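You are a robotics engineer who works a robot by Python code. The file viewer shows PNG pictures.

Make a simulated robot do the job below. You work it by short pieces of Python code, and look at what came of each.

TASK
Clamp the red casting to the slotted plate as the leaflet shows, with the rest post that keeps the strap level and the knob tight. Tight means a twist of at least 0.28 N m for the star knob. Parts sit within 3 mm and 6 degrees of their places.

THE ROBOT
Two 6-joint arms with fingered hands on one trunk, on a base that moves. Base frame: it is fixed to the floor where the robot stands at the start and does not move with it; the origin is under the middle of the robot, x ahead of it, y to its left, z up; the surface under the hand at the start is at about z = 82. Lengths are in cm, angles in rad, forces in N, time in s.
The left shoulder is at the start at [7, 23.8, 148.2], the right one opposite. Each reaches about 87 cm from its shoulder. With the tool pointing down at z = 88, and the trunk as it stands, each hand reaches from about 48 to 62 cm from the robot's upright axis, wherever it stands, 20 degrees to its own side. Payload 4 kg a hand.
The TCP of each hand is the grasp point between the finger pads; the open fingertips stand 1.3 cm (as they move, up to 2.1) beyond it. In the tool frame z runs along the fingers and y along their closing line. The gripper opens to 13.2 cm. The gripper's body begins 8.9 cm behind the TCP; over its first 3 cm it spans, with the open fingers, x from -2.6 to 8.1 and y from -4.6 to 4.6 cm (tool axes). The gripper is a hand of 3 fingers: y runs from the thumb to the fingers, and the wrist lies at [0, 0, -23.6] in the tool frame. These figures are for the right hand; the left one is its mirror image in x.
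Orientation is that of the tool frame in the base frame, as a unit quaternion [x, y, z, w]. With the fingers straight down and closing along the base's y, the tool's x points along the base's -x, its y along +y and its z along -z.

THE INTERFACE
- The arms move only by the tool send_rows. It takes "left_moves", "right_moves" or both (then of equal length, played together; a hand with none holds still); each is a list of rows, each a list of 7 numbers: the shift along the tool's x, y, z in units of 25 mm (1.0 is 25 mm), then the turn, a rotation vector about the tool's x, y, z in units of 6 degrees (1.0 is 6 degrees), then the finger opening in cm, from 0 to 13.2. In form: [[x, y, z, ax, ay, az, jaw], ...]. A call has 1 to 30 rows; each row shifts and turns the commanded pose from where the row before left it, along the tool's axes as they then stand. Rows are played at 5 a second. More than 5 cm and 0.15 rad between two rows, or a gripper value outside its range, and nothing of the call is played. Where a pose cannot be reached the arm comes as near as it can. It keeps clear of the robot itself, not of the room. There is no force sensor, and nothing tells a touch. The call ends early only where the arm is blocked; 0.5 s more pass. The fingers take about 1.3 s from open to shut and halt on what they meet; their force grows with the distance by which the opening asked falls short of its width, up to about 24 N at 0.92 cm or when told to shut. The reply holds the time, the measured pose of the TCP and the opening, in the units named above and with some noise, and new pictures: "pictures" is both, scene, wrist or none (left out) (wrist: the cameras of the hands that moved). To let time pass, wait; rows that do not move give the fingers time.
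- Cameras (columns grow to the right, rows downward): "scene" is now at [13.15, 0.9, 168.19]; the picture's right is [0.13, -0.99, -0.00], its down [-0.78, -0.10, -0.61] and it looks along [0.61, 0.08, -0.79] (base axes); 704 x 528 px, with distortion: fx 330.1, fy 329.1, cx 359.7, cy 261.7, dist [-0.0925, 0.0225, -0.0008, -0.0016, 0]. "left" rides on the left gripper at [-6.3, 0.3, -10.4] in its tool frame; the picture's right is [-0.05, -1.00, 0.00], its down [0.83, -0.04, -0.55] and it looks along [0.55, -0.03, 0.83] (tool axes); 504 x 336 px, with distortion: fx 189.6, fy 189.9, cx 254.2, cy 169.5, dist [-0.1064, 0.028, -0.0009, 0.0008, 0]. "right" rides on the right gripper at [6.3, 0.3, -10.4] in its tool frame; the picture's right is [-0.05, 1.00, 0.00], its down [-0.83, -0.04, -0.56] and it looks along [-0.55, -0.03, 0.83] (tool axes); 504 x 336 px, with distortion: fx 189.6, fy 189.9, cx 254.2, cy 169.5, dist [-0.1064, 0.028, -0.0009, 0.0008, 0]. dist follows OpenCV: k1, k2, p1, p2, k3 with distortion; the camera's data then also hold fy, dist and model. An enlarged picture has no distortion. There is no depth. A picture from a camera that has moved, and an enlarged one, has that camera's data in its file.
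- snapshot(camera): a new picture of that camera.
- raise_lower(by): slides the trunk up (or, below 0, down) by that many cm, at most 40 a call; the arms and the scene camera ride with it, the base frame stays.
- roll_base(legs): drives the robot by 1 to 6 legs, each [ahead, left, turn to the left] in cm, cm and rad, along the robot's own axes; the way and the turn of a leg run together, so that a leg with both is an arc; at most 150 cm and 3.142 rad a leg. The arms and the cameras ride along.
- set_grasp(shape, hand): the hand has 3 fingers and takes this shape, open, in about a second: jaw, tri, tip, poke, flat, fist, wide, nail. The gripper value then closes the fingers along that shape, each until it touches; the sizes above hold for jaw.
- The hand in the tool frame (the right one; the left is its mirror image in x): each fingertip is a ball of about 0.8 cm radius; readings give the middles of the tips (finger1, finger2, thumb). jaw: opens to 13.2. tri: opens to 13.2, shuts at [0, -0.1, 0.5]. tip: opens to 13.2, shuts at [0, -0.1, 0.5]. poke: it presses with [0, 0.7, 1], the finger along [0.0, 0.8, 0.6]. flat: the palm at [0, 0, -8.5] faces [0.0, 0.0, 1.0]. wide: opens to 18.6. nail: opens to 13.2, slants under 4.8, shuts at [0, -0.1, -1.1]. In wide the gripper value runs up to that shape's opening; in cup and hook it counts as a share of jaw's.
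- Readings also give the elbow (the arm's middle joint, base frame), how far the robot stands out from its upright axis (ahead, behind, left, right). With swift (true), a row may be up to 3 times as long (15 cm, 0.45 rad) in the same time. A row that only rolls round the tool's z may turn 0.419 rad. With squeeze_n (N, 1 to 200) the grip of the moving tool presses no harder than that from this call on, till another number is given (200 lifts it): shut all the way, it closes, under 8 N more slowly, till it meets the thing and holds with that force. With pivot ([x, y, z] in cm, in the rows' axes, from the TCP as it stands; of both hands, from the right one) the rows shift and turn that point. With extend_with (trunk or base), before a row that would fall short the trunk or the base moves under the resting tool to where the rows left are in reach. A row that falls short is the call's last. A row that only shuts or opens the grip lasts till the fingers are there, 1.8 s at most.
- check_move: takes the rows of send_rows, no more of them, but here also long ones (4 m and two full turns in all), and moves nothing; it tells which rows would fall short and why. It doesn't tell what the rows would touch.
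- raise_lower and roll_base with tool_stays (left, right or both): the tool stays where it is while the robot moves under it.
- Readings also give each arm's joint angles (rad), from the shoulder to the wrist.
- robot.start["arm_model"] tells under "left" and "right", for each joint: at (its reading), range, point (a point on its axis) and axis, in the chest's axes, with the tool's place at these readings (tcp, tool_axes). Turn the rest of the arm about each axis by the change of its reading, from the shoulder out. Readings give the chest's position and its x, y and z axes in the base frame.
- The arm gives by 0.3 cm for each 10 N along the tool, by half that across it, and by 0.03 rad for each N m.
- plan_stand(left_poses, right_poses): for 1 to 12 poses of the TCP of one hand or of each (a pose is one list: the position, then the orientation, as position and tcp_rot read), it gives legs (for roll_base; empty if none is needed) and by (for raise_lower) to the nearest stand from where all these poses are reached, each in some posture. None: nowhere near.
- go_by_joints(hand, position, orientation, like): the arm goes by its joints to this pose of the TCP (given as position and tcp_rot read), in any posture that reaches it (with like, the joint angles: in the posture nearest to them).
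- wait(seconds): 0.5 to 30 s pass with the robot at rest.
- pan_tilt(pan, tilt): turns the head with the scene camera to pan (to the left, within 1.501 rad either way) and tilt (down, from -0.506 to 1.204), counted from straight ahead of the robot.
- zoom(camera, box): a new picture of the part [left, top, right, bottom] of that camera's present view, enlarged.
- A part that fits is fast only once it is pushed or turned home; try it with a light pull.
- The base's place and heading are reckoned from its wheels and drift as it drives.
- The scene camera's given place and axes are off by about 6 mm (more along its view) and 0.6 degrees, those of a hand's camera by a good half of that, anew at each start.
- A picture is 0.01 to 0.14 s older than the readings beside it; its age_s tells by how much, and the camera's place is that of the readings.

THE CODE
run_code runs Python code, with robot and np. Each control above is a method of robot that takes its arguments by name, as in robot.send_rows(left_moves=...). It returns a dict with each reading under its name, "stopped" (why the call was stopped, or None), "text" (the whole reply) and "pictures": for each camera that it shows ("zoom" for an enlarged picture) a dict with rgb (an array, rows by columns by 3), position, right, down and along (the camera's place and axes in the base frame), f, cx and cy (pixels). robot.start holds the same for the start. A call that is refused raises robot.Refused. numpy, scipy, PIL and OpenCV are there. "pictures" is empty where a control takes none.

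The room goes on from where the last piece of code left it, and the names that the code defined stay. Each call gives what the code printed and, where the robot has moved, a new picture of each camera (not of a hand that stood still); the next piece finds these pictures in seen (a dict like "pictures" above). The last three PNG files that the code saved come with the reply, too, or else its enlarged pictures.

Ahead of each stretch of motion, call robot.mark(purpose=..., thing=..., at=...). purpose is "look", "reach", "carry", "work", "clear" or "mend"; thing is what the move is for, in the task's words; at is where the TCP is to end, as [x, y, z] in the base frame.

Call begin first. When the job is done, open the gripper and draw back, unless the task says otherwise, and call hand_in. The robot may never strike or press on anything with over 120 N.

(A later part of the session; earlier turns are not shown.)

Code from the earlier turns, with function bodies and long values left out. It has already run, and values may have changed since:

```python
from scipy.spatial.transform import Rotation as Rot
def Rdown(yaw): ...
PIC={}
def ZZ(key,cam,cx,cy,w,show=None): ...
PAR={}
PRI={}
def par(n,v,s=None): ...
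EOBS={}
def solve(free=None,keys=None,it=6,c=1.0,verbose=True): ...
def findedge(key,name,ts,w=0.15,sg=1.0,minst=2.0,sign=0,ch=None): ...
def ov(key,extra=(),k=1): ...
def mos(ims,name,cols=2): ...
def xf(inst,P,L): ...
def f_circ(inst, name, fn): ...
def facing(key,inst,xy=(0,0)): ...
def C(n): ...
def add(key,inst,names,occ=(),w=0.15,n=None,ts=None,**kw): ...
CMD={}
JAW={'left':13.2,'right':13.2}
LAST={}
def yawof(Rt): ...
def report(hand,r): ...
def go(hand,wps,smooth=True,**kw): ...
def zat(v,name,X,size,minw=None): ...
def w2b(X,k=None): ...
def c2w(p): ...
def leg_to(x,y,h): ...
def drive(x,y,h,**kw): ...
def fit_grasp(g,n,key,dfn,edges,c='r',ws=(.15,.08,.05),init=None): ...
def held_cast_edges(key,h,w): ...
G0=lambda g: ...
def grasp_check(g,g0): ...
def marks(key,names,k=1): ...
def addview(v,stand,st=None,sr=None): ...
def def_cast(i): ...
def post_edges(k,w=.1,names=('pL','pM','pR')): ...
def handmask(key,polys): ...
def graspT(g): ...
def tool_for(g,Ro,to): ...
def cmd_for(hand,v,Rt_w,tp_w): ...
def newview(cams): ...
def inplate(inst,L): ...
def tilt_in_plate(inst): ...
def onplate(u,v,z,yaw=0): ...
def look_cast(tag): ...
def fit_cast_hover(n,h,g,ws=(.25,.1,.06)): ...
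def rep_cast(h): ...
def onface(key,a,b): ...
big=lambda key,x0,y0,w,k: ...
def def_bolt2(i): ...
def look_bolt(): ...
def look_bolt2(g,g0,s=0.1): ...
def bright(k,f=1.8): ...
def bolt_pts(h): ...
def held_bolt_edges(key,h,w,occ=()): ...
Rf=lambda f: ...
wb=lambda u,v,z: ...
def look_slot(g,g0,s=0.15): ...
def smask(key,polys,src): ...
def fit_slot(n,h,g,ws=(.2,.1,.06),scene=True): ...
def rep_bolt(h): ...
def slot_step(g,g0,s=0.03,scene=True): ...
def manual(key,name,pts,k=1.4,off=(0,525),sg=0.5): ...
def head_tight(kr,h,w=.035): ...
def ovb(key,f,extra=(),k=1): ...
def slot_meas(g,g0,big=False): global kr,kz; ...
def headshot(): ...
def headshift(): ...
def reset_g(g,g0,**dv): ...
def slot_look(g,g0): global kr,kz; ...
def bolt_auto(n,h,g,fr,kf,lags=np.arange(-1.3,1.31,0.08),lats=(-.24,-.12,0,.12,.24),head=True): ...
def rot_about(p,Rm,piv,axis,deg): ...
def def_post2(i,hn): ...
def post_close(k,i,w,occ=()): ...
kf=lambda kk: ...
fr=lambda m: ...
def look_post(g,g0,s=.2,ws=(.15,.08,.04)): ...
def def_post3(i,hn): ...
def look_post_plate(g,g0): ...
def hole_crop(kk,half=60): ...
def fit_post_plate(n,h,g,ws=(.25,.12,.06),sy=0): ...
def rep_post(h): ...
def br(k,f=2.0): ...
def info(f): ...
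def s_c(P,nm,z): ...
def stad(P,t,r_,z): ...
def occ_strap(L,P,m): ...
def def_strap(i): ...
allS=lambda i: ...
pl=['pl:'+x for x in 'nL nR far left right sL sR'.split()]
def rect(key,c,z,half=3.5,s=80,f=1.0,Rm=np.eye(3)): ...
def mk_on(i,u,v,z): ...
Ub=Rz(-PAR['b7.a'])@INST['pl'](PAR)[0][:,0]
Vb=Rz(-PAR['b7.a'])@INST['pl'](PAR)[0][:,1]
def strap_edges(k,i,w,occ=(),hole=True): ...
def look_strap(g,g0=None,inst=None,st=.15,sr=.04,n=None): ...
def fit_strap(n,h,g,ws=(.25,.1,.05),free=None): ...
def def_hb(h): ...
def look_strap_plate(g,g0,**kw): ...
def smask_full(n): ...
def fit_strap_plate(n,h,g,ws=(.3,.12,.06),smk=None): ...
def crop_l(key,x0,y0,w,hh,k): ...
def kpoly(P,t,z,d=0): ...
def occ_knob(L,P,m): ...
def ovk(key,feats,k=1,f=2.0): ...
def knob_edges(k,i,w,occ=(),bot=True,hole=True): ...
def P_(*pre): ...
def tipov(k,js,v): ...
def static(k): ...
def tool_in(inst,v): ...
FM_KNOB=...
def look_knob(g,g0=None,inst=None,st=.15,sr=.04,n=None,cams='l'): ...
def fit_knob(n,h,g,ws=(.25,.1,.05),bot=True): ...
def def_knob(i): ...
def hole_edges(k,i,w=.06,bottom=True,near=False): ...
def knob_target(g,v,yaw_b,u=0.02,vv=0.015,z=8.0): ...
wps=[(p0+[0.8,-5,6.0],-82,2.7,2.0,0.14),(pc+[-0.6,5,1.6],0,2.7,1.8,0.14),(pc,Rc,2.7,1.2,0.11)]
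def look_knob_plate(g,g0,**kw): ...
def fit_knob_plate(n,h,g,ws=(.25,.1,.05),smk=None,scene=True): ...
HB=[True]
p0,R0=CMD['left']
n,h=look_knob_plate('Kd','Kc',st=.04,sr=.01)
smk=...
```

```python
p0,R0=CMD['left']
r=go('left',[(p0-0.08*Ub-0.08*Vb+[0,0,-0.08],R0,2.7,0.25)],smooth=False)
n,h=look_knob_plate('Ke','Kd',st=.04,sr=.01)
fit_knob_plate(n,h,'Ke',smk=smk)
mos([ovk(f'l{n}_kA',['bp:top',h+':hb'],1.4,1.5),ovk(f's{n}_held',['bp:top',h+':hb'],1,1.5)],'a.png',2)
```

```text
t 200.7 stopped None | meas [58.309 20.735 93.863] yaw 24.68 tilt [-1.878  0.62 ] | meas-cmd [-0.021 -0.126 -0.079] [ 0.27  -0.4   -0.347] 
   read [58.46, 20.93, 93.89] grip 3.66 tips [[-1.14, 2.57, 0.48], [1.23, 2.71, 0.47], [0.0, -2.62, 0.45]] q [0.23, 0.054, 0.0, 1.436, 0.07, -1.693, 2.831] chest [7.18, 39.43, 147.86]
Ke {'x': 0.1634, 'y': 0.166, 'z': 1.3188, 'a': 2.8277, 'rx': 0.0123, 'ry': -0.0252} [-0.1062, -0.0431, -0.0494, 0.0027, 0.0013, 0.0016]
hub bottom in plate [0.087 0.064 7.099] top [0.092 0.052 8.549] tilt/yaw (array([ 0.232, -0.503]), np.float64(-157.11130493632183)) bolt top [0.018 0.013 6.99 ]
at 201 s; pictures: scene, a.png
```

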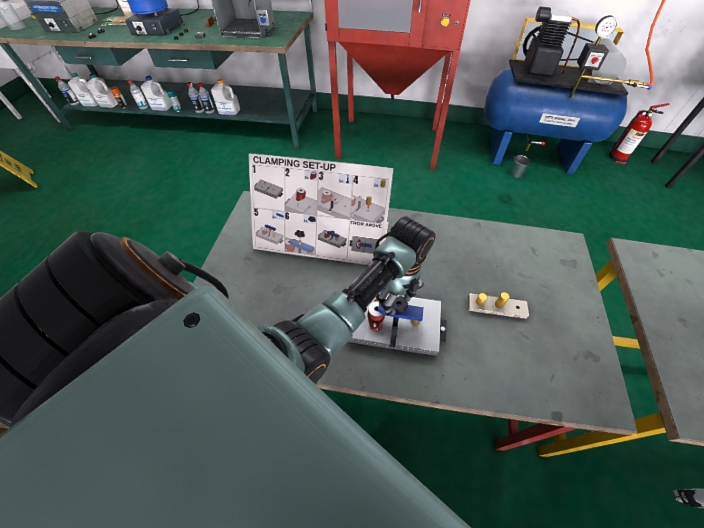

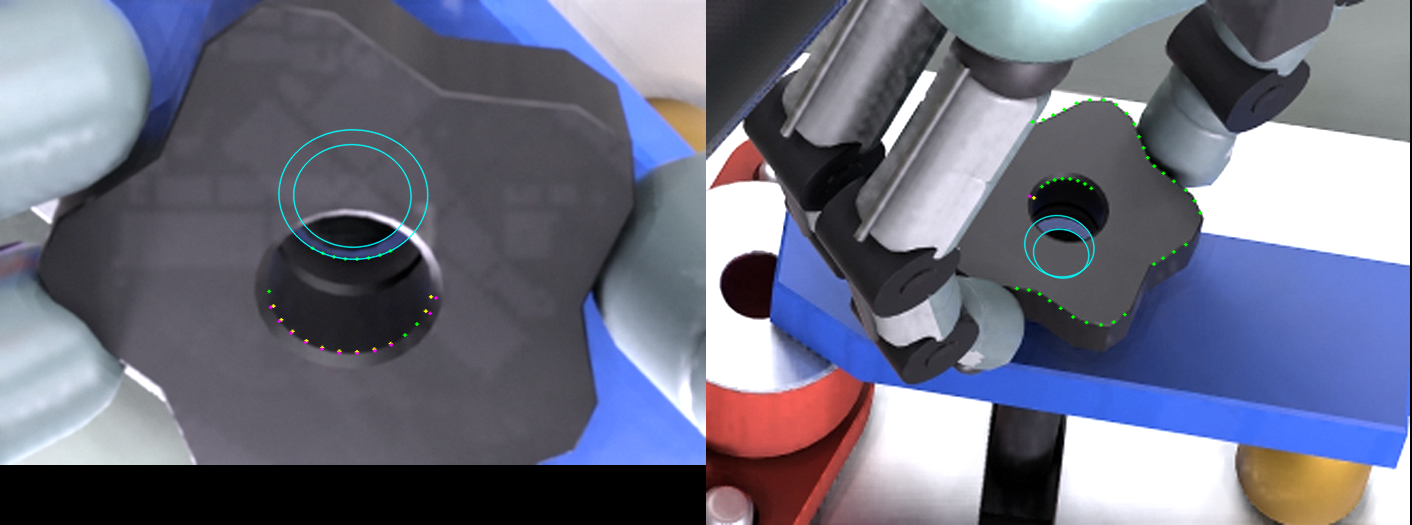

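```python
p0,R0=CMD['left'];p1=p0-0.05*Ub-0.04*Vb
r=go('left',[(p1+[0,0,-0.1],R0,2.7,0.25),(p1+[0,0,-0.55],R0,2.7,0.15)],smooth=False)
HB=[False]
n,h=look_knob_plate('Kf','Ke',st=.06,sr=.015)
fit_knob_plate(n,h,'Kf',smk=smk)
mos([ovk(f'l{n}_kA',['bp:top',h+':hb'],1.4,1.5),ovk(f's{n}_held',['bp:top',h+':hb'],1,1.5)],'a.png',2)
```

```text
t 201.8 stopped None | meas [58.311 20.865 93.248] yaw 24.70 tilt [-1.869  0.529] | meas-cmd [ 0.039  0.028 -0.144] [ 0.179 -0.41  -0.329] 
   read [58.27, 20.8, 93.28] grip 3.66 tips [[-1.14, 2.57, 0.48], [1.23, 2.71, 0.47], [0.0, -2.62, 0.45]] q [0.23, 0.052, 0.0, 1.419, 0.068, -1.677, 2.829] chest [7.19, 39.43, 147.86]
Kf {'x': 0.1789, 'y': 0.1691, 'z': 1.3313, 'a': 2.8289, 'rx': 0.0115, 'ry': -0.0169} [0.0188, 0.1593, -0.0236, 0.0016, -0.0007, 0.0007]
hub bottom in plate [-0.032 -0.026  6.571] top [-0.014 -0.031  8.021] tilt/yaw (array([ 0.724, -0.193]), np.float64(-157.03620466567378)) bolt top [0.018 0.013 6.99 ]
at 202 s; pictures: scene, left, a.png
```

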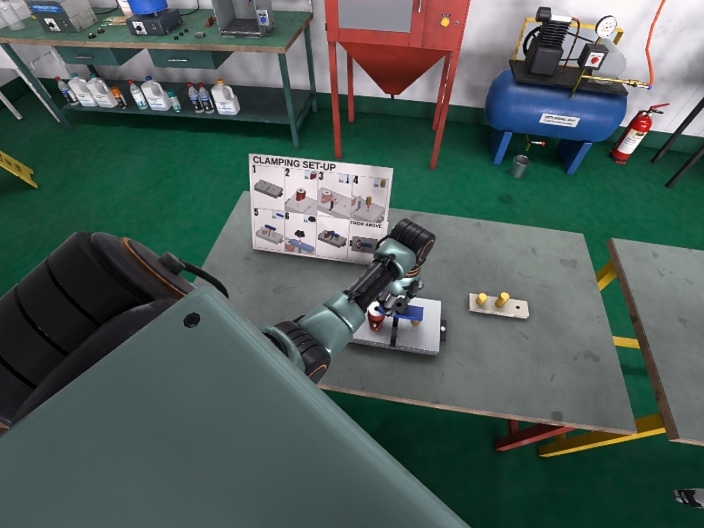

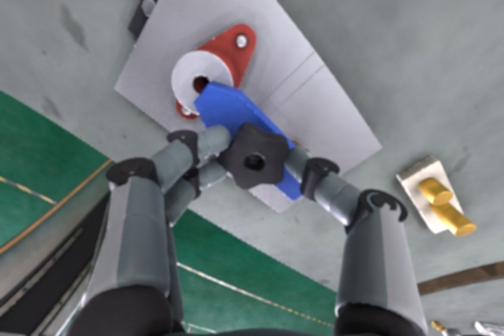

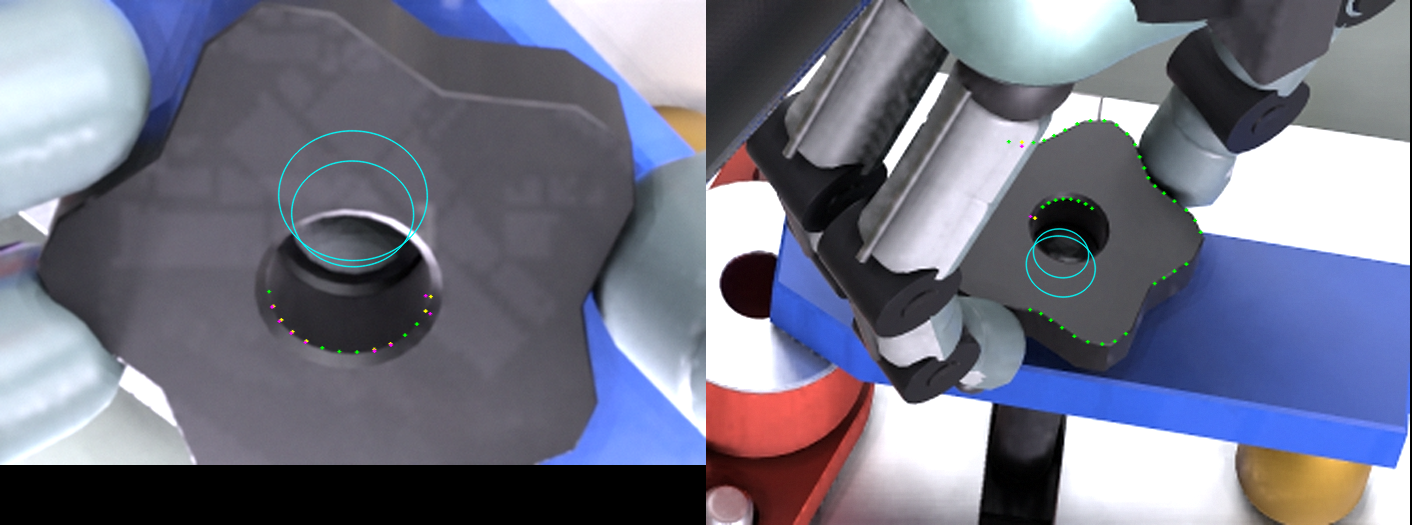

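```python
p0,R0=CMD['left']
r=go('left',[(p0+[0,0,-0.35],R0,2.7,0.12)],smooth=False)
n,h=look_knob_plate('Kg','Kf',st=.06,sr=.015)
smk=[[(330,240),(400,225),(445,230),(425,293),(414,304),(405,302),(402,296),(397,298),(392,305),(396,313),(388,316),(378,308),(370,311),(363,330),(340,362),(300,390),(270,340)]]
fit_knob_plate(n,h,'Kg',smk=smk)
mos([ovk(f'l{n}_kA',['bp:top',h+':hb'],1.4,1.5),ovk(f's{n}_held',['bp:top',h+':hb'],1,1.5)],'a.png',2)
```

```text
t 202.6 stopped None | meas [58.303 20.781 93.128] yaw 24.66 tilt [-1.747  0.598] | meas-cmd [ 0.031 -0.055  0.086] [ 0.248 -0.531 -0.366] 
   read [58.35, 20.83, 93.01] grip 3.66 tips [[-1.14, 2.57, 0.48], [1.23, 2.71, 0.47], [0.0, -2.62, 0.45]] q [0.232, 0.051, 0.0, 1.41, 0.066, -1.669, 2.829] chest [7.18, 39.41, 147.87]
Kg {'x': 0.184, 'y': 0.1541, 'z': 1.3029, 'a': 2.8303, 'rx': 0.0089, 'ry': -0.0228} [-0.019, 0.0989, 0.0489, -0.0, -0.0, 0.0007]
hub bottom in plate [-0.036 -0.106  6.396] top [-0.023 -0.12   7.846] tilt/yaw (array([ 0.512, -0.537]), np.float64(-156.97174983407703)) bolt top [0.018 0.013 6.99 ]
at 203 s; pictures: scene, a.png
```

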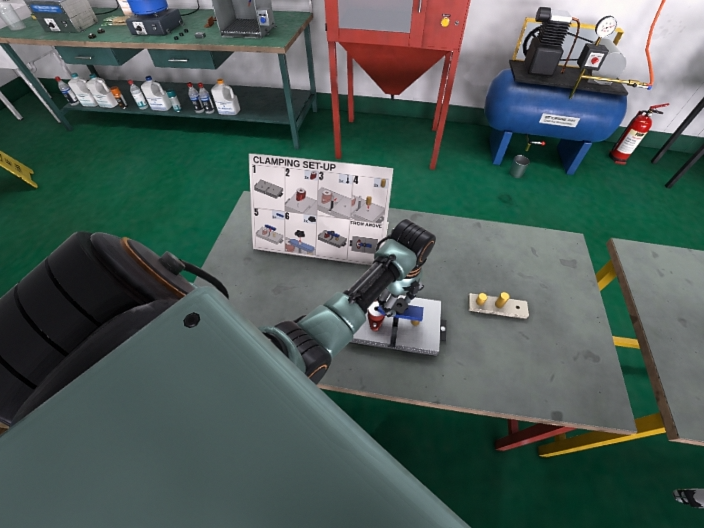

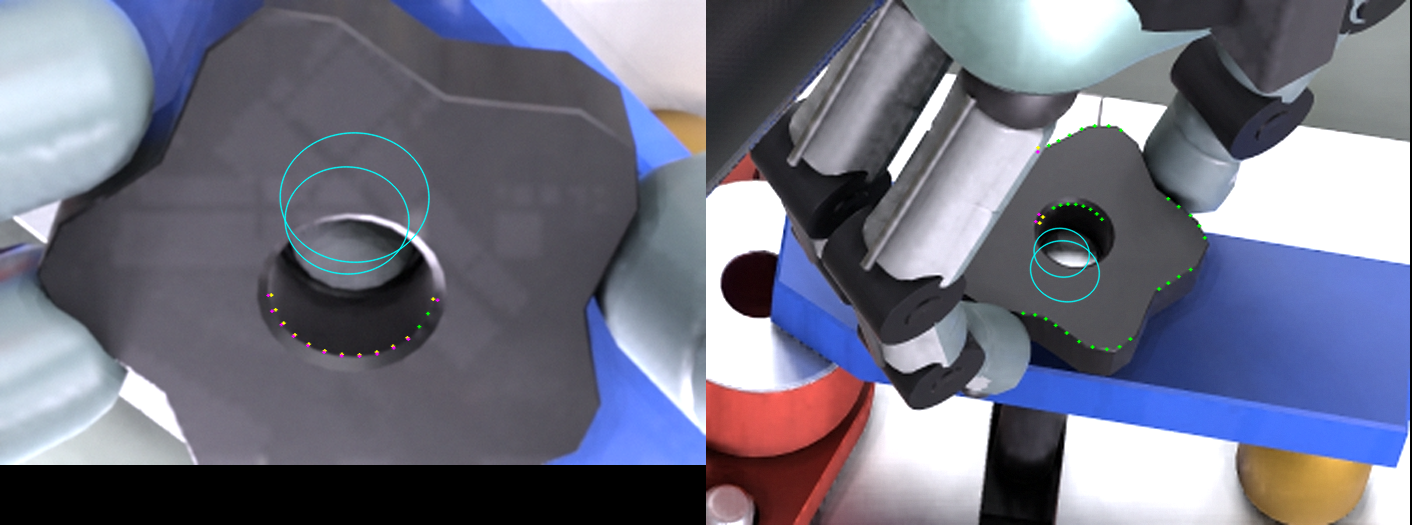

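```python
def twist_wps(ang,feed,jaw,c_t,ax_t,shift=(0,0,0),step=0.145,p0=None,R0=None):
    # ang>0: clockwise seen from above, about the axis ax_t (tool frame, pointing down) through c_t
    if p0 is None: p0,R0=CMD['left']
    C0=p0+R0@c_t;a=R0@ax_t;a/=np.linalg.norm(a);N=int(np.ceil(abs(ang)/step));out=[]
    for i in range(1,N+1):
        f=i/N;Rr=Rot.from_rotvec(a*ang*f).as_matrix()@R0
        out.append((C0+np.array(shift)*min(1,i/4)+[0,0,-feed*f]-Rr@c_t,Rr,jaw,2.0,0.149))
    return out
for c_,v_ in dict(x=.172,y=.165,z=1.31,a=2.83,rx=.012,ry=-.023).items(): par('Kav.'+c_,v_,0)
Rg,tg=graspT('Kav');c_t=tg+Rg@[0,0,.5];ax_t=-Rg[:,2];print(c_t,ax_t)
robot.mark(purpose='work',thing='star knob',at=[float(x) for x in CMD['left'][0]])
r=go('left',twist_wps(2.85,0.06,2.7,c_t,ax_t,shift=0.04*Ub+0.08*Vb),smooth=False)
n,h=look_knob_plate('Kh','Kg',st=.1,sr=.02)
mos([ov(f'l{n}_full',pl+allS('sp')+['bp:top','ct:top',h+':top'],1.4),ovk(f'l{n}_kA',['bp:top',h+':hb'],1.4,1.5),PIC[f's{n}_plate']['rgb'],ovk(f's{n}_held',[h+':top',h+':bot','bp:top'],1,1.5)],'a.png',2)
```

```text
[0.183 0.171 0.81 ] [-0.023 -0.012  1.   ]
t 207.0 stopped None | meas [57.784 20.953 92.988] yaw -138.36 tilt [0.89  0.839] | meas-cmd [-0.018 -0.028 -0.002] [ 0.204 -0.245 -0.061] 
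   read [57.83, 20.88, 92.93] grip 3.65 tips [[-1.2, 2.47, 0.34], [1.23, 2.71, 0.47], [0.0, -2.62, 0.45]] q [0.195, 0.023, 0.0, 1.457, 0.003, -1.651, -0.014] chest [7.22, 39.38, 147.86]
at 207 s; pictures: scene, left, a.png
```

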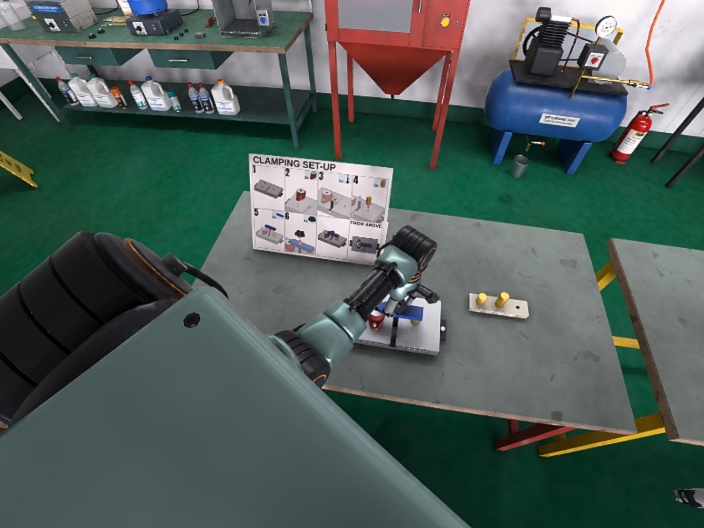

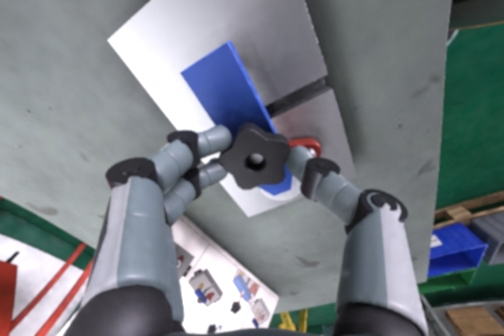

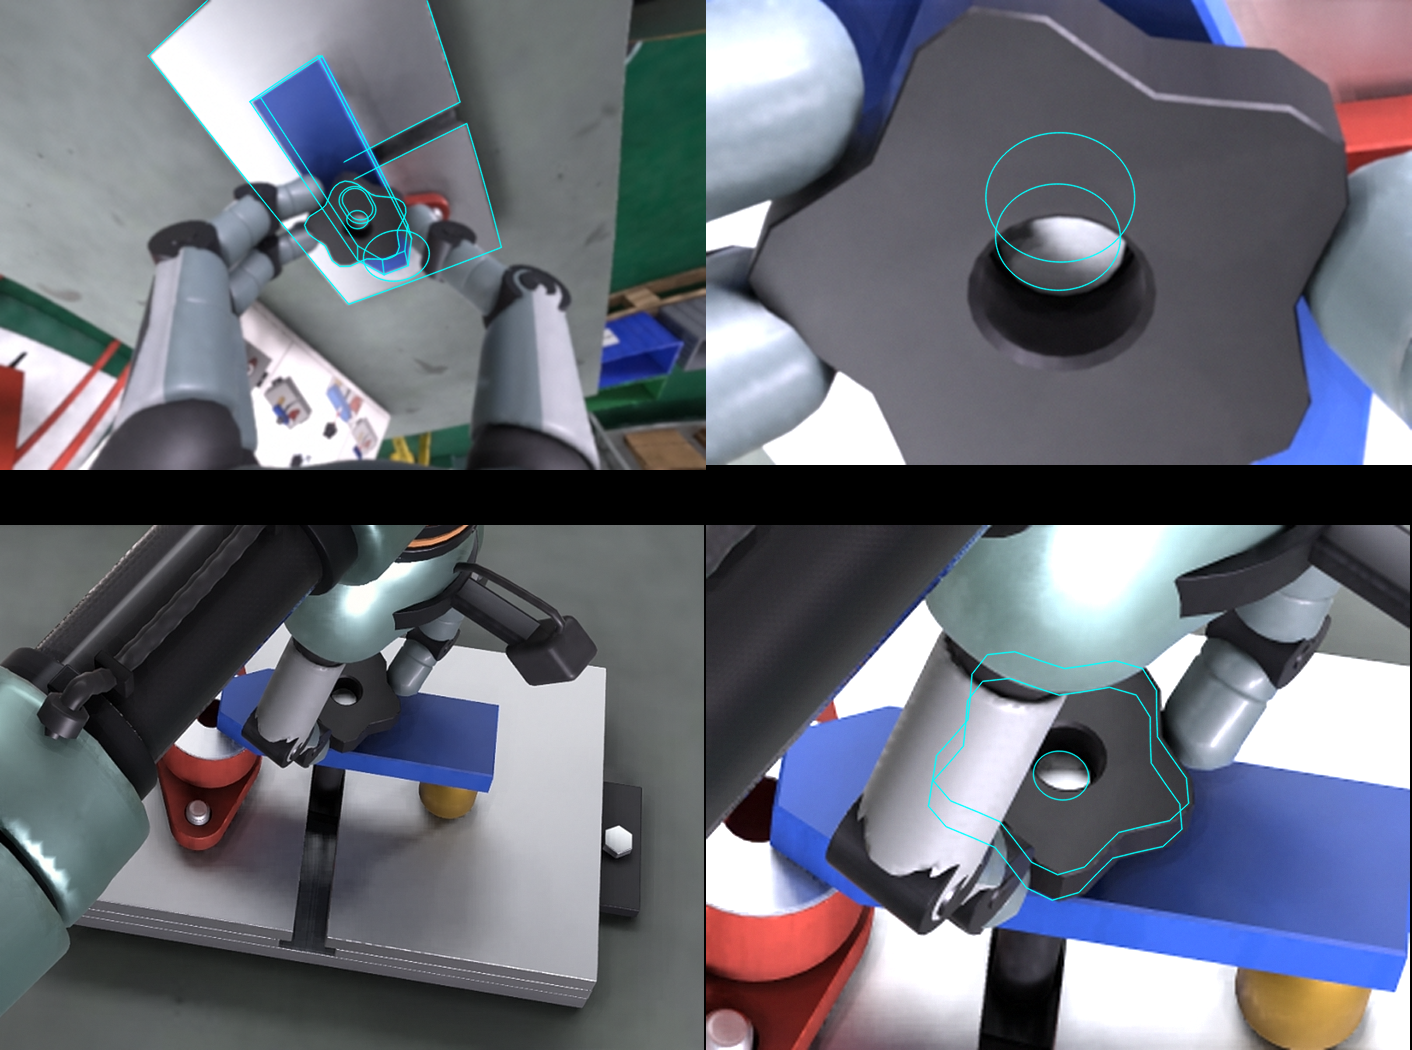

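```python
def bolt_in_knob(n,h,g,d0,w=.08):
    par(g+'.d',d0,.3);f_circ(h,'bt',lambda P:(0,0,P[g+'.d'],P['B.rt']));k=f'l{n}_kA'
    for w_ in (w,.04):
        f0=facing(k,h);findedge(k,h+':bt',f0+np.linspace(.36,.64,12),w=w_,minst=.5)
        solve(lambda m:m==g+'.d',lambda kk:kk==k,verbose=False)
    EOBS.pop((k,h+':bt'),None);return PAR[g+'.d']
def fit_turn(n,h,g,d0,ws=(.25,.1,.05),sp=True):
    for kk in ('knob','kA','plateA','plateB','plateC'): handmask(f'l{n}_{kk}',FM_KNOB)
    kf=lambda k:k.split('_')[0]==f'l{n}'
    for c in range(3): PRI[f'vl{n}.t{c}']=(0,.12);PRI[f'vl{n}.r{c}']=(0,.004)
    for c in ('u','v','a'): PRI['sp.'+c]=(PAR['sp.'+c],.1 if c!='a' else .03)
    for w in ws:
        knob_edges(f'l{n}_knob',h,min(w,.15),hole=False);hole_edges(f'l{n}_kA',h,min(w,.08),bottom=False)
        for kk in ('plateA','plateB','plateC'):
            add(f'l{n}_{kk}','pl','nL nR far left right sL sR',(h,'ct','sp','po'),w=w,n=30);strap_edges(f'l{n}_{kk}','sp',w,(h,))
        solve(lambda m:m.startswith((g+'.',f'vl{n}.')) or (sp and m in ('sp.u','sp.v','sp.a')),kf,c=2 if w>.1 else 1,verbose=False)
    d=bolt_in_knob(n,h,g,d0)
    print(g,{k:round(float(v),3) for k,v in G0(g).items()},[round(float(PAR[f'vl{n}.{c}{i}']),3) for c in 'tr' for i in range(3)])
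    print('hub',inplate(h,[0,0,0]),'tilt/yaw',tilt_in_plate(h),'bolt depth in knob %.3f'%d,'strap',P_('sp.u','sp.v'),'%.2f deg'%np.degrees(PAR['sp.a']))
print(bolt_in_knob(n-1,f'Kg{n-1}','Kg',0.62),bolt_in_knob(n-2,f'Kf{n-2}','Kf',0.45))
fit_turn(n,h,'Kh',0.68)
mos([ov(f'l{n}_plateA',k=1.4),ov(f'l{n}_plateB',k=1.4),ovk(f'l{n}_kA',[h+':bt'],1.4,1.5),ovk(f'l{n-1}_kA',[f'Kg{n-1}:bt'],1.4,1.5)],'a.png',2)
```

```text
0.6417431382504188 0.4333642039091877
Kh {'x': 0.137, 'y': 0.136, 'z': 1.238, 'a': 2.835, 'rx': 0.003, 'ry': -0.045} [-0.109, -0.004, -0.125, 0.001, 0.005, -0.002]
hub [-0.014 -0.055  6.39 ] tilt/yaw (array([1.051, 1.029]), np.float64(40.637574599524115)) bolt depth in knob 0.718 strap {'sp.u': 0.0249, 'sp.v': 0.027} -0.63 deg
at 207 s; pictures: a.png
```

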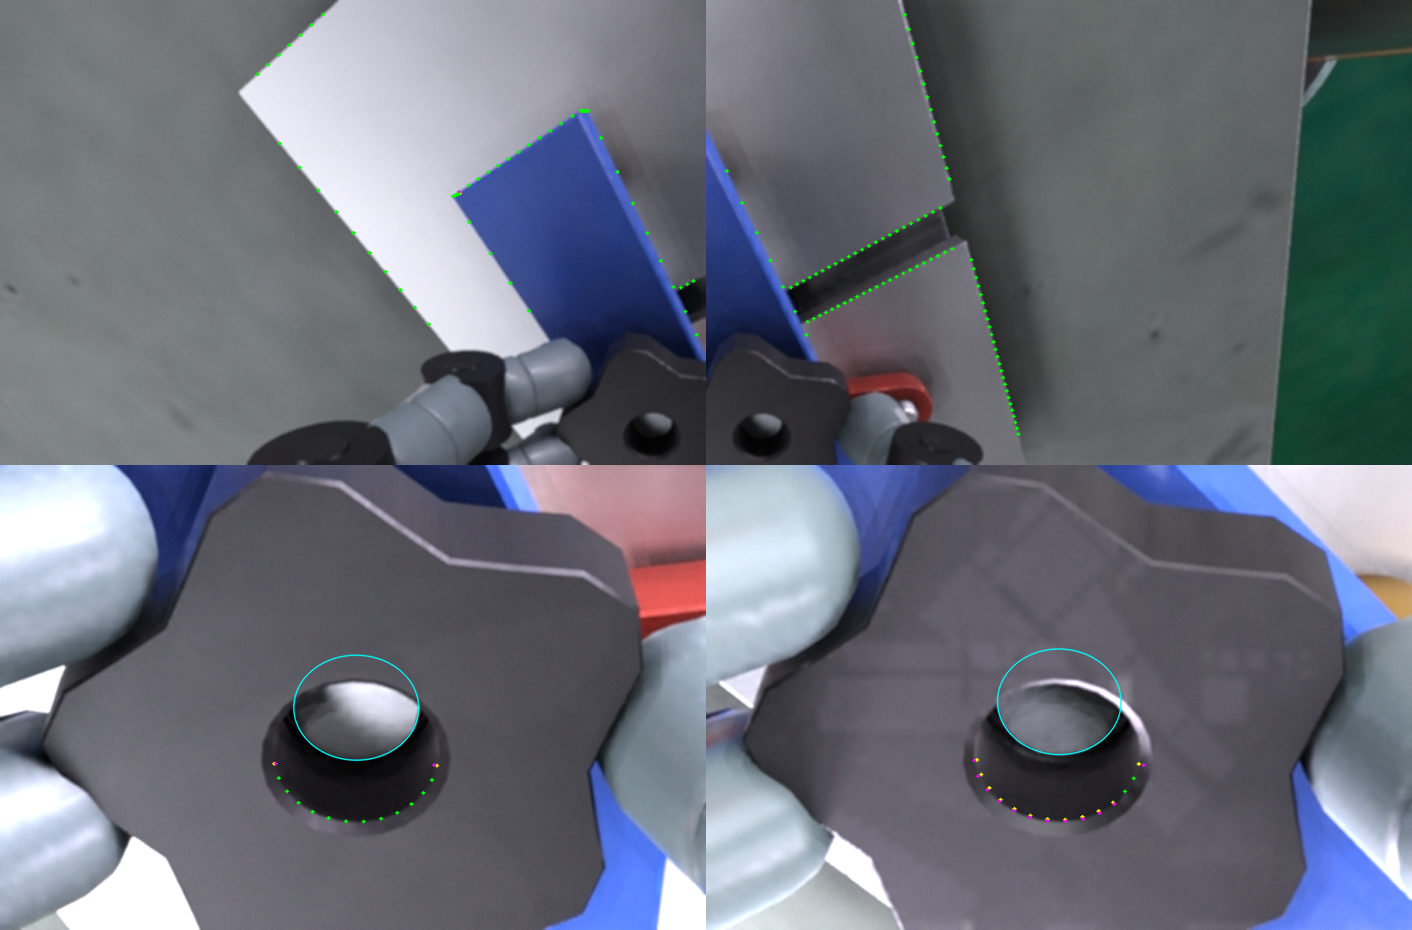

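```python
r=go('left',twist_wps(2.86,0.06,2.7,c_t,ax_t,shift=0.02*Ub+0.04*Vb),smooth=False)
n,h=look_knob_plate('Ki','Kh',st=.1,sr=.02);fit_turn(n,h,'Ki',0.80)
mos([ov(f'l{n}_plateA',k=1.4),ov(f'l{n}_plateB',k=1.4),ovk(f'l{n}_kA',[h+':bt'],1.4,1.5),ovk(f's{n}_held',[h+':top'],1,1.5)],'a.png',2)
```

```text
t 211.4 stopped None | meas [58.527 21.013 93.01 ] yaw 57.66 tilt [-1.913 -0.542] | meas-cmd [ 0.164 -0.075  0.087] [-0.071 -0.168 -0.204] 
   read [58.52, 21.0, 92.92] grip 3.65 tips [[-1.22, 2.53, 0.52], [1.23, 2.71, 0.47], [0.0, -2.62, 0.45]] q [0.218, 0.066, 0.0, 1.426, 0.096, -1.656, -2.88] chest [7.25, 39.43, 148.07]
Ki {'x': 0.197, 'y': 0.132, 'z': 1.303, 'a': 2.831, 'rx': 0.004, 'ry': -0.011} [-0.175, 0.059, 0.007, 0.004, 0.005, -0.015]
hub [0.137 0.089 6.268] tilt/yaw (array([1.525, 0.219]), np.float64(-123.03945030010695)) bolt depth in knob 0.801 strap {'sp.u': 0.0249, 'sp.v': 0.0237} -0.71 deg
at 211 s; pictures: scene, left, a.png
```

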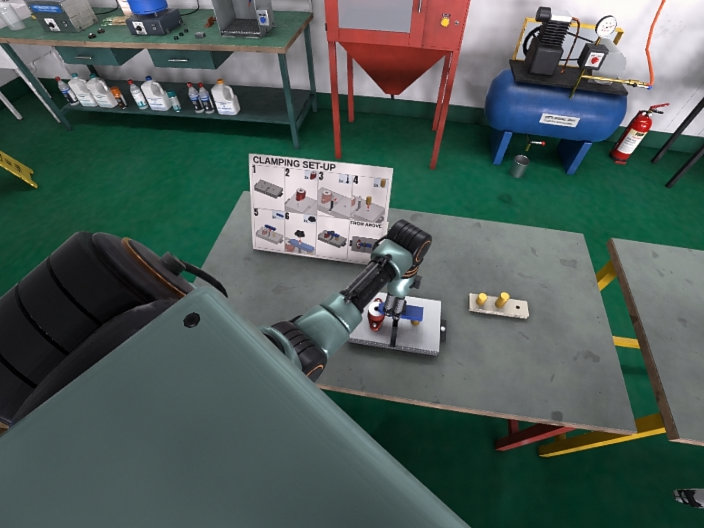

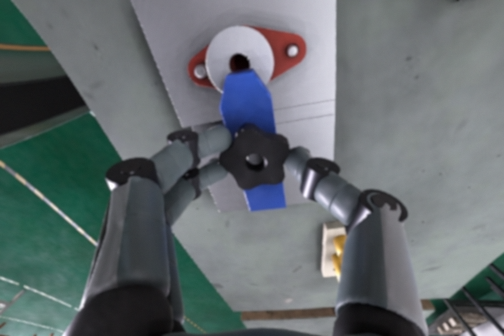

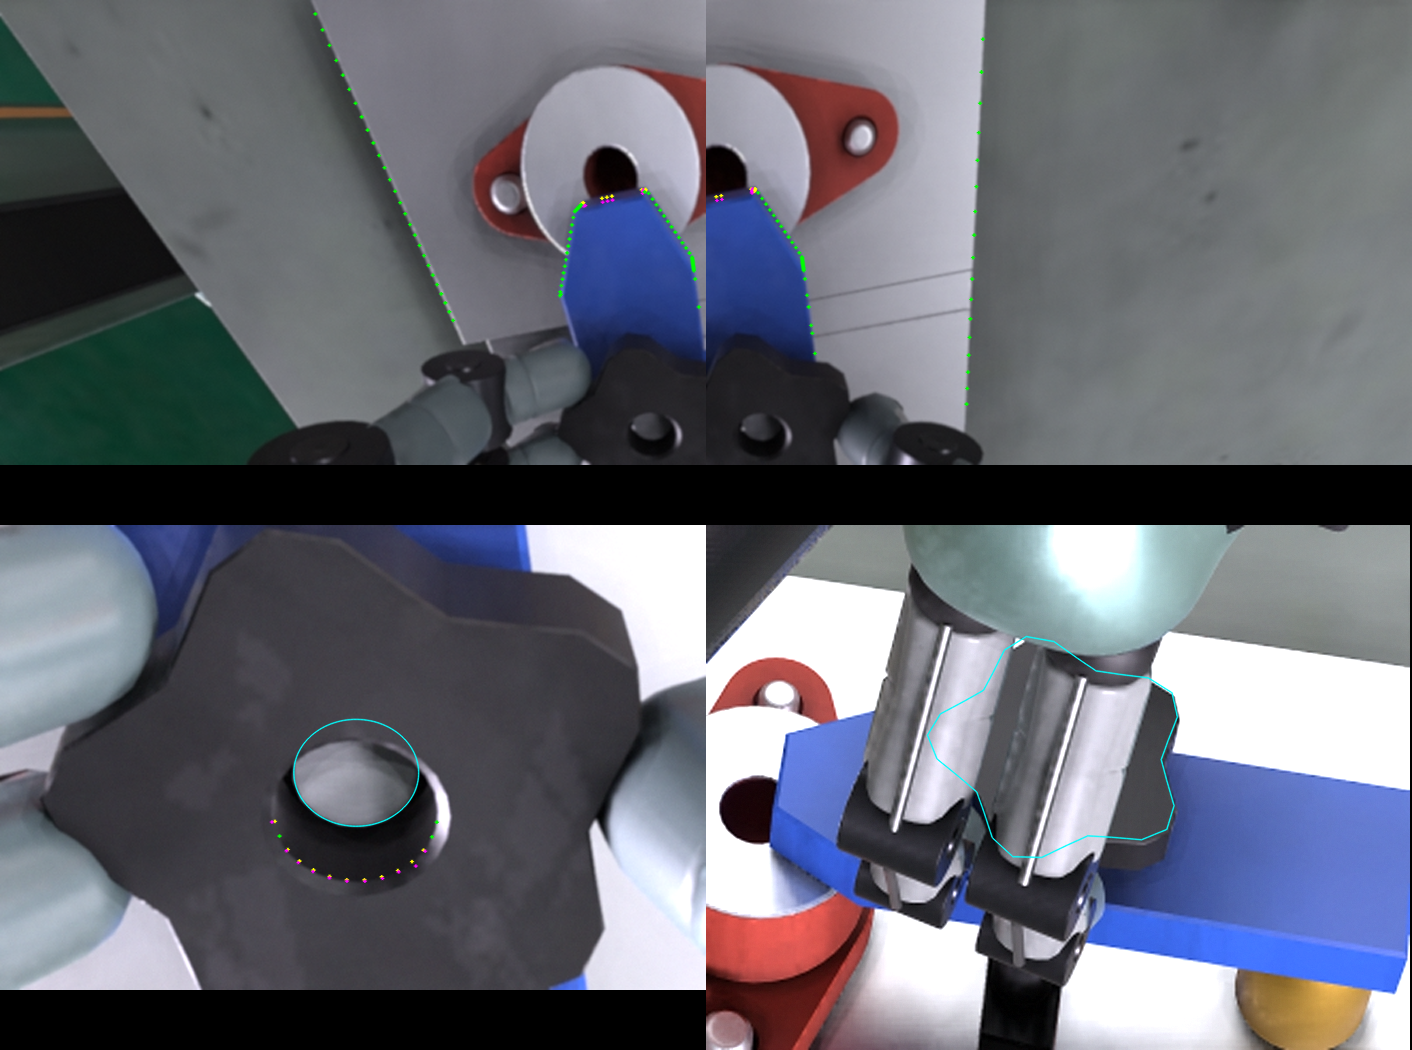

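```python
for kw,rows in [({},[[0,0,0,0,0,-3.99,2.7]]*3),(dict(pivot=[0.05,0.14,0]),[[0,0,0,0,0,-3.99,2.7]]*3),(dict(pivot=[0.05,0.14,0]),[[0,0,0.004,0,0,-3.99,2.7]]*3),({},[[0.01,0,0.004,0,0,-3.99,2.7]]*3)]:
    try: print(kw,robot.check_move(left_moves=rows,**kw)['text'][:300])
    except Exception as e: print(kw,'ERR',e)
print(CMD['left'],LAST['r']['text'][:700])
print(w2b(xf('pl',PAR,[0.02,0.015,7.0])))
```

```text
{} every row is in reach
left fingertips at the last pose, as now bent (base frame): [[55.7, 20.4, 92.5], [57.1, 18.5, 92.5], [60.4, 22.8, 92.5]]
{'pivot': [0.05, 0.14, 0]} every row is in reach
left fingertips at the last pose, as now bent (base frame): [[55.7, 20.6, 92.5], [57.0, 18.6, 92.5], [60.4, 22.9, 92.5]]
{'pivot': [0.05, 0.14, 0]} every row is in reach
left fingertips at the last pose, as now bent (base frame): [[55.7, 20.6, 92.5], [57.0, 18.6, 92.5], [60.4, 22.9, 92.4]]
{} every row is in reach
left fingertips at the last pose, as now bent (base frame): [[55.7, 20.4, 92.5], [57.1, 18.4, 92.5], [60.4, 22.7, 92.4]]
(array([58.364, 21.088, 92.923]), array([[-0.532, -0.846, -0.036],
       [-0.847,  0.532, -0.008],
       [ 0.026,  0.026, -0.999]])) clock: 211.4
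left_position: [58.52, 21.0, 92.92]
left_tcp_rot: [-0.482, 0.876, 0.005, -0.017]
left_grip_width: 3.65
left_shape: jaw
left_fingertips: [[-1.22, 2.53, 0.52], [1.23, 2.71, 0.47], [0.0, -2.62, 0.45]]
left_joint angles: [0.218, 0.066, 0.0, 1.426, 0.096, -1.656, -2.88]
left_elbow: [37.58, 44.55, 117.49]
right_position: [11.22, -19.09, 106.09]
right_tcp_rot: [0.999, -0.043, -0.001, 0.004]
right_grip_width: 4.51
right_shape: tip
right_fingertips: [[1.17, 3.16, 0.54], [-1.14, 3.04, 0.43], [0.05, -3.15, 0.37]]
right_joint angles: [0.204, 0.449, 0.0, 1.778, 0.466, -1.955, 0.915]
right_elbow: [-10.42, 2.69, 120.33]
left joints allow a turn about the tool's z of: [0.0, -5.76]
trunk travel 
[58.014 20.924 92.454]
at 211 s; pictures: scene
```

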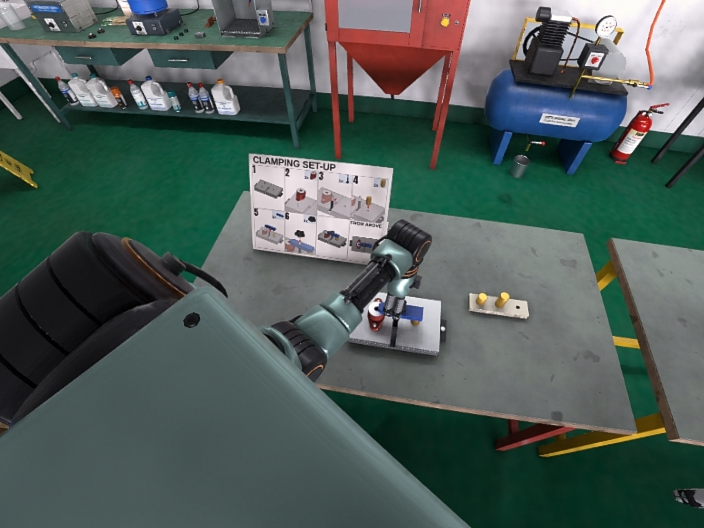

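```python
CK=np.array([58.03,20.93,0]);CT=np.array([0.02,0.14,0])
def pose_at(yaw,z): 
    Rr=Rdown(yaw);return CK+[0,0,z]-Rr@CT,Rr
def rows_to(p0,R0,p1,R1,jaw):
    return list(R0.T@(p1-p0)/2.5)+list(Rot.from_matrix(R0.T@R1).as_rotvec()/np.radians(6))+[jaw]
def send_poses(poses,**kw):
    p,Rr=CMD['left'];rows=[]
    for p1,R1,j in poses:
        rows.append([float(x) for x in rows_to(p,Rr,p1,R1,j)]);p,Rr=p1,R1
    r=robot.send_rows(left_moves=rows,**kw);CMD['left']=(p,Rr);JAW['left']=poses[-1][2];report('left',r);return r
YAW=yawof(CMD['left'][1])-360;print(YAW)
p0,R0=CMD['left'];ZK=93.15
poses=[(p0,R0,5.9)]+[pose_at(YAW,ZK)+(5.9,)]+[pose_at(YAW+288*i/13,ZK)+(5.9,) for i in range(1,14)]
try: r=send_poses(poses);YAW+=288
except robot.Refused as e: print('refused',e)
```

```text
-302.1308206225301
t 215.7 stopped None | meas [58.046 20.833 93.214] yaw -14.21 tilt [-0.046  0.119] | meas-cmd [0.031 0.044 0.064] [ 0.119  0.046 -0.075] 
   read [58.23, 20.88, 93.14] grip 5.9 tips [[-1.19, 3.74, 0.51], [1.18, 3.8, 0.51], [-0.01, -3.89, 0.45]] q [0.204, 0.037, 0.0, 1.452, 0.035, -1.655, 2.154] chest [7.24, 39.44, 148.07]
at 216 s; pictures: scene, left
```

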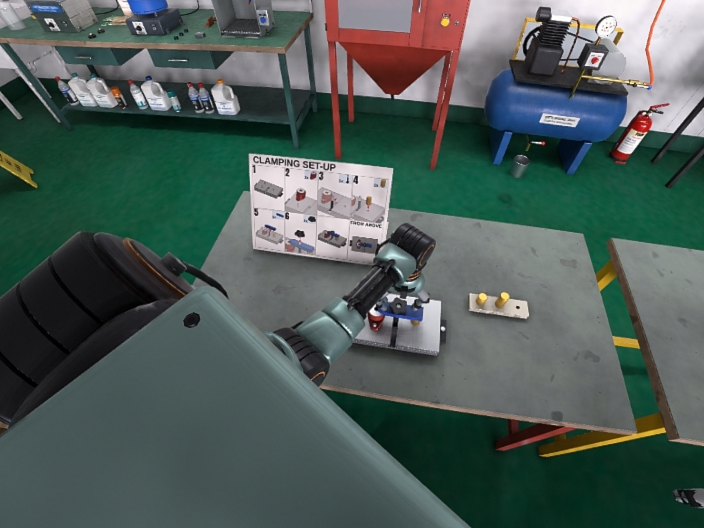

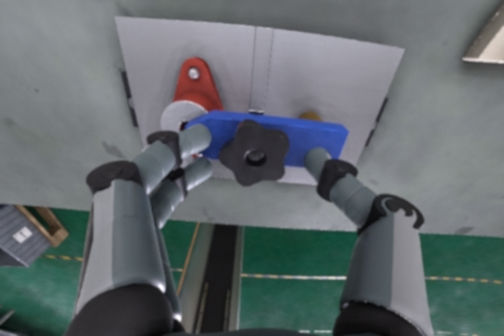

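```python
FM_SAVE=FM_KNOB
FM_OP2=[[(0,336),(85,170),(160,120),(215,120),(217,185),(185,336)],[(300,142),(330,142),(425,195),(440,336),(335,336),(300,175)]]
def measure(g,g0,d0,opened,init=None,smk=None,st=.1,sr=.02):
    global FM_KNOB
    FM_KNOB=FM_OP2 if opened else FM_SAVE
    n,h=look_knob_plate(g,g0,st=st,sr=sr)
    if init:
        for c_,v_ in init.items(): par(f'{g}.{c_}',v_,PRI[f'{g}.{c_}'][1])
    fit_turn(n,h,g,d0)
    if smk is not None:
        for kk in ('plate','held'): handmask(f's{n}_{kk}',smk)
        for w in (.12,.06):
            add(f's{n}_plate','pl','nL nR far right sL sR',('bp',h,'po','ct','sp'),w=min(w,.1),n=24)
            knob_edges(f's{n}_held',h,w,hole=False,bot=False);strap_edges(f's{n}_plate','sp',w,(h,))
            solve(lambda m:m.startswith((g+'.',f'vl{n}.',f'vs{n}.')) or m in ('sp.u','sp.v','sp.a'),lambda k:k.split('_')[0] in (f'l{n}',f's{n}'),c=1,verbose=False)
        print(' with scene:',{k:round(float(v),3) for k,v in G0(g).items()},'hub',inplate(h,[0,0,0]),'tilt/yaw',tilt_in_plate(h),'strap',P_('sp.u','sp.v'),'%.2f deg'%np.degrees(PAR['sp.a']))
    mos([ov(f'l{n}_plateA',k=1.4),ov(f'l{n}_plateB',k=1.4),ovk(f'l{n}_knob',[h+':bt'],1.4,1.5),ovk(f's{n}_held',[h+':ho'],1,1.5)],'a.png',2)
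    return n,h
smkA=[[(330,240),(400,225),(445,230),(440,300),(415,303),(408,296),(392,296),(388,312),(370,311),(363,330),(340,362),(300,390),(270,340)]]
n,h=measure('Kj','Ki',0.80,True,init=dict(x=0.02,y=0.14,z=1.52,rx=0,ry=0),smk=smkA,st=.15)
```

```text
Kj {'x': 0.038, 'y': 0.149, 'z': 1.501, 'a': 2.84, 'rx': -0.004, 'ry': -0.004} [0.085, 0.061, 0.058, 0.002, -0.003, 0.007]
hub [-0.023  0.021  6.232] tilt/yaw (array([-0.244, -0.224]), np.float64(164.3563514475892)) bolt depth in knob 0.807 strap {'sp.u': -0.0007, 'sp.v': 0.0499} -0.72 deg
 with scene: {'x': 0.039, 'y': 0.151, 'z': 1.503, 'a': 2.839, 'rx': -0.006, 'ry': -0.004} hub [-0.001 -0.011  6.227] tilt/yaw (array([-0.095, -0.501]), np.float64(164.34974042509634)) strap {'sp.u': 0.0241, 'sp.v': 0.032} -0.64 deg
at 216 s; pictures: a.png
```

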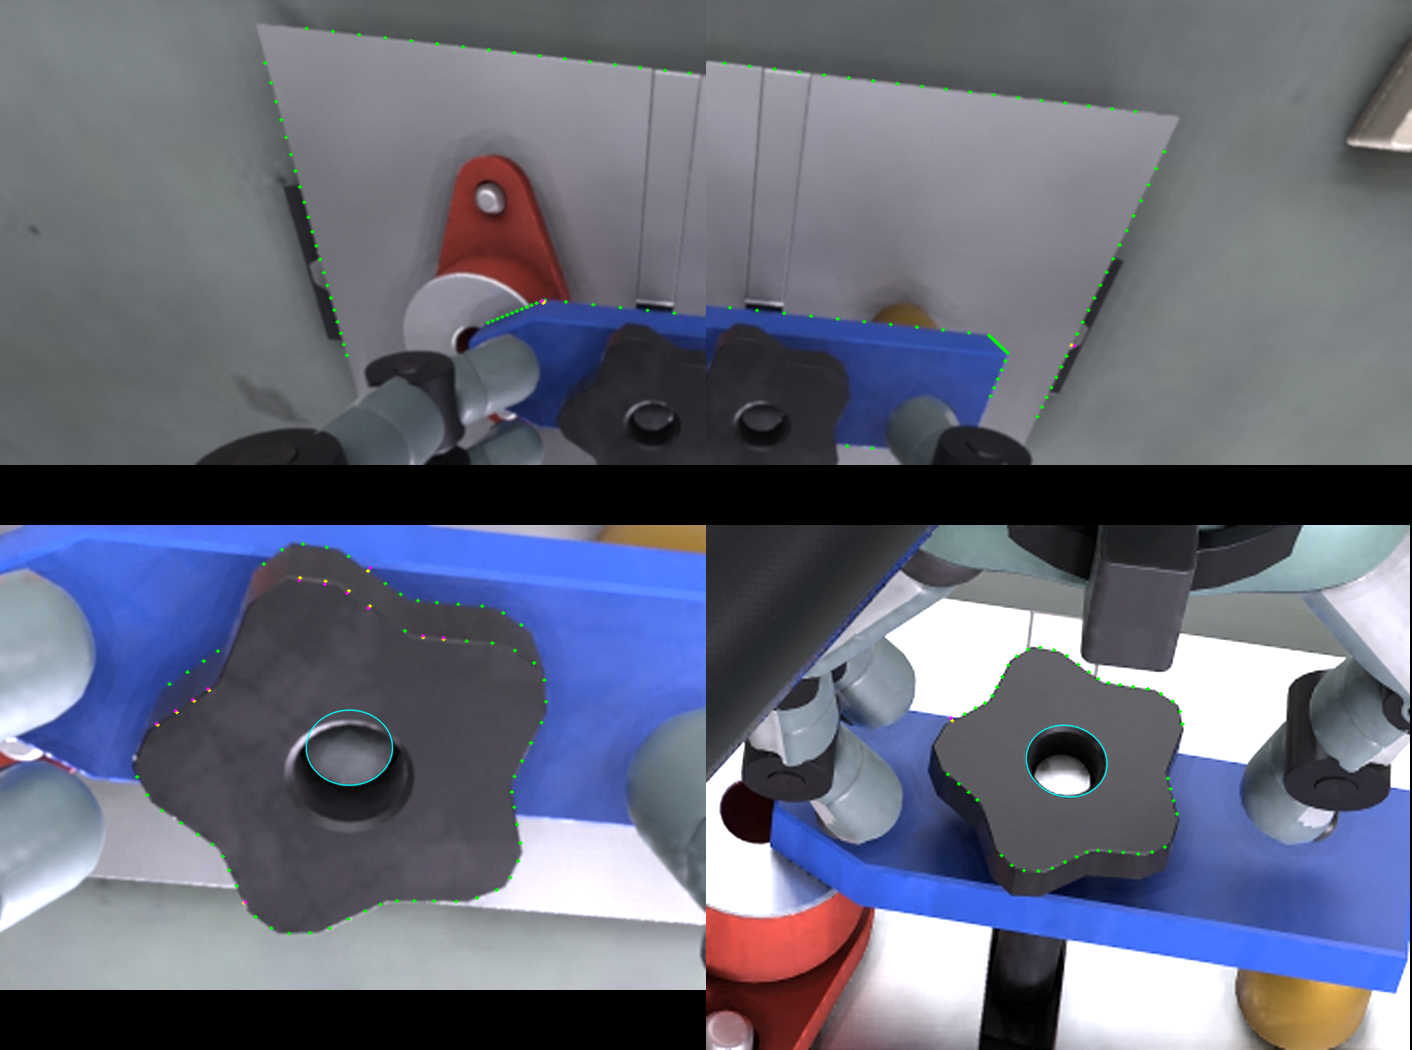

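```python
def stroke(ang=288,jaw=3.2,N=15,close=True):
    global YAW,ZK
    p0,R0=CMD['left'];feed=0.175*ang/360
    poses=([(p0,R0,jaw)] if close else [])+[pose_at(YAW-ang*i/N,ZK-feed*i/N)+(jaw,) for i in range(1,N+1)]
    r=send_poses(poses);YAW-=ang;ZK-=feed;return r
def rewind(ang=288,jaw=5.7,N=13,dz=0):
    global YAW,ZK
    p0,R0=CMD['left'];ZK+=dz
    poses=[(p0,R0,jaw)]+[pose_at(YAW+ang*i/N,ZK)+(jaw,) for i in range(1,N+1)]
    r=send_poses(poses);YAW+=ang;return r
r=stroke()
n,h=measure('Kk','Kj',0.945,False)
```

```text
t 220.0 stopped None | meas [58.2   20.903 93.077] yaw 57.80 tilt [-0.049  0.318] | meas-cmd [0.041 0.031 0.067] [ 0.318  0.049 -0.067] 
   read [58.22, 20.84, 93.03] grip 3.74 tips [[-1.2, 2.63, 0.51], [1.17, 2.67, 0.49], [0.04, -2.74, 0.35]] q [0.206, 0.04, 0.0, 1.443, 0.037, -1.653, -2.875] chest [7.26, 39.46, 148.07]
Kk {'x': 0.126, 'y': 0.118, 'z': 1.54, 'a': 2.839, 'rx': -0.007, 'ry': -0.003} [-0.049, -0.031, 0.001, -0.003, 0.001, -0.002]
hub [ 0.007 -0.039  6.086] tilt/yaw (array([ 0.54, -0.39]), np.float64(-123.13559346533731)) bolt depth in knob 0.944 strap {'sp.u': 0.0333, 'sp.v': -0.0041} -0.59 deg
at 220 s; pictures: scene, left, a.png
```

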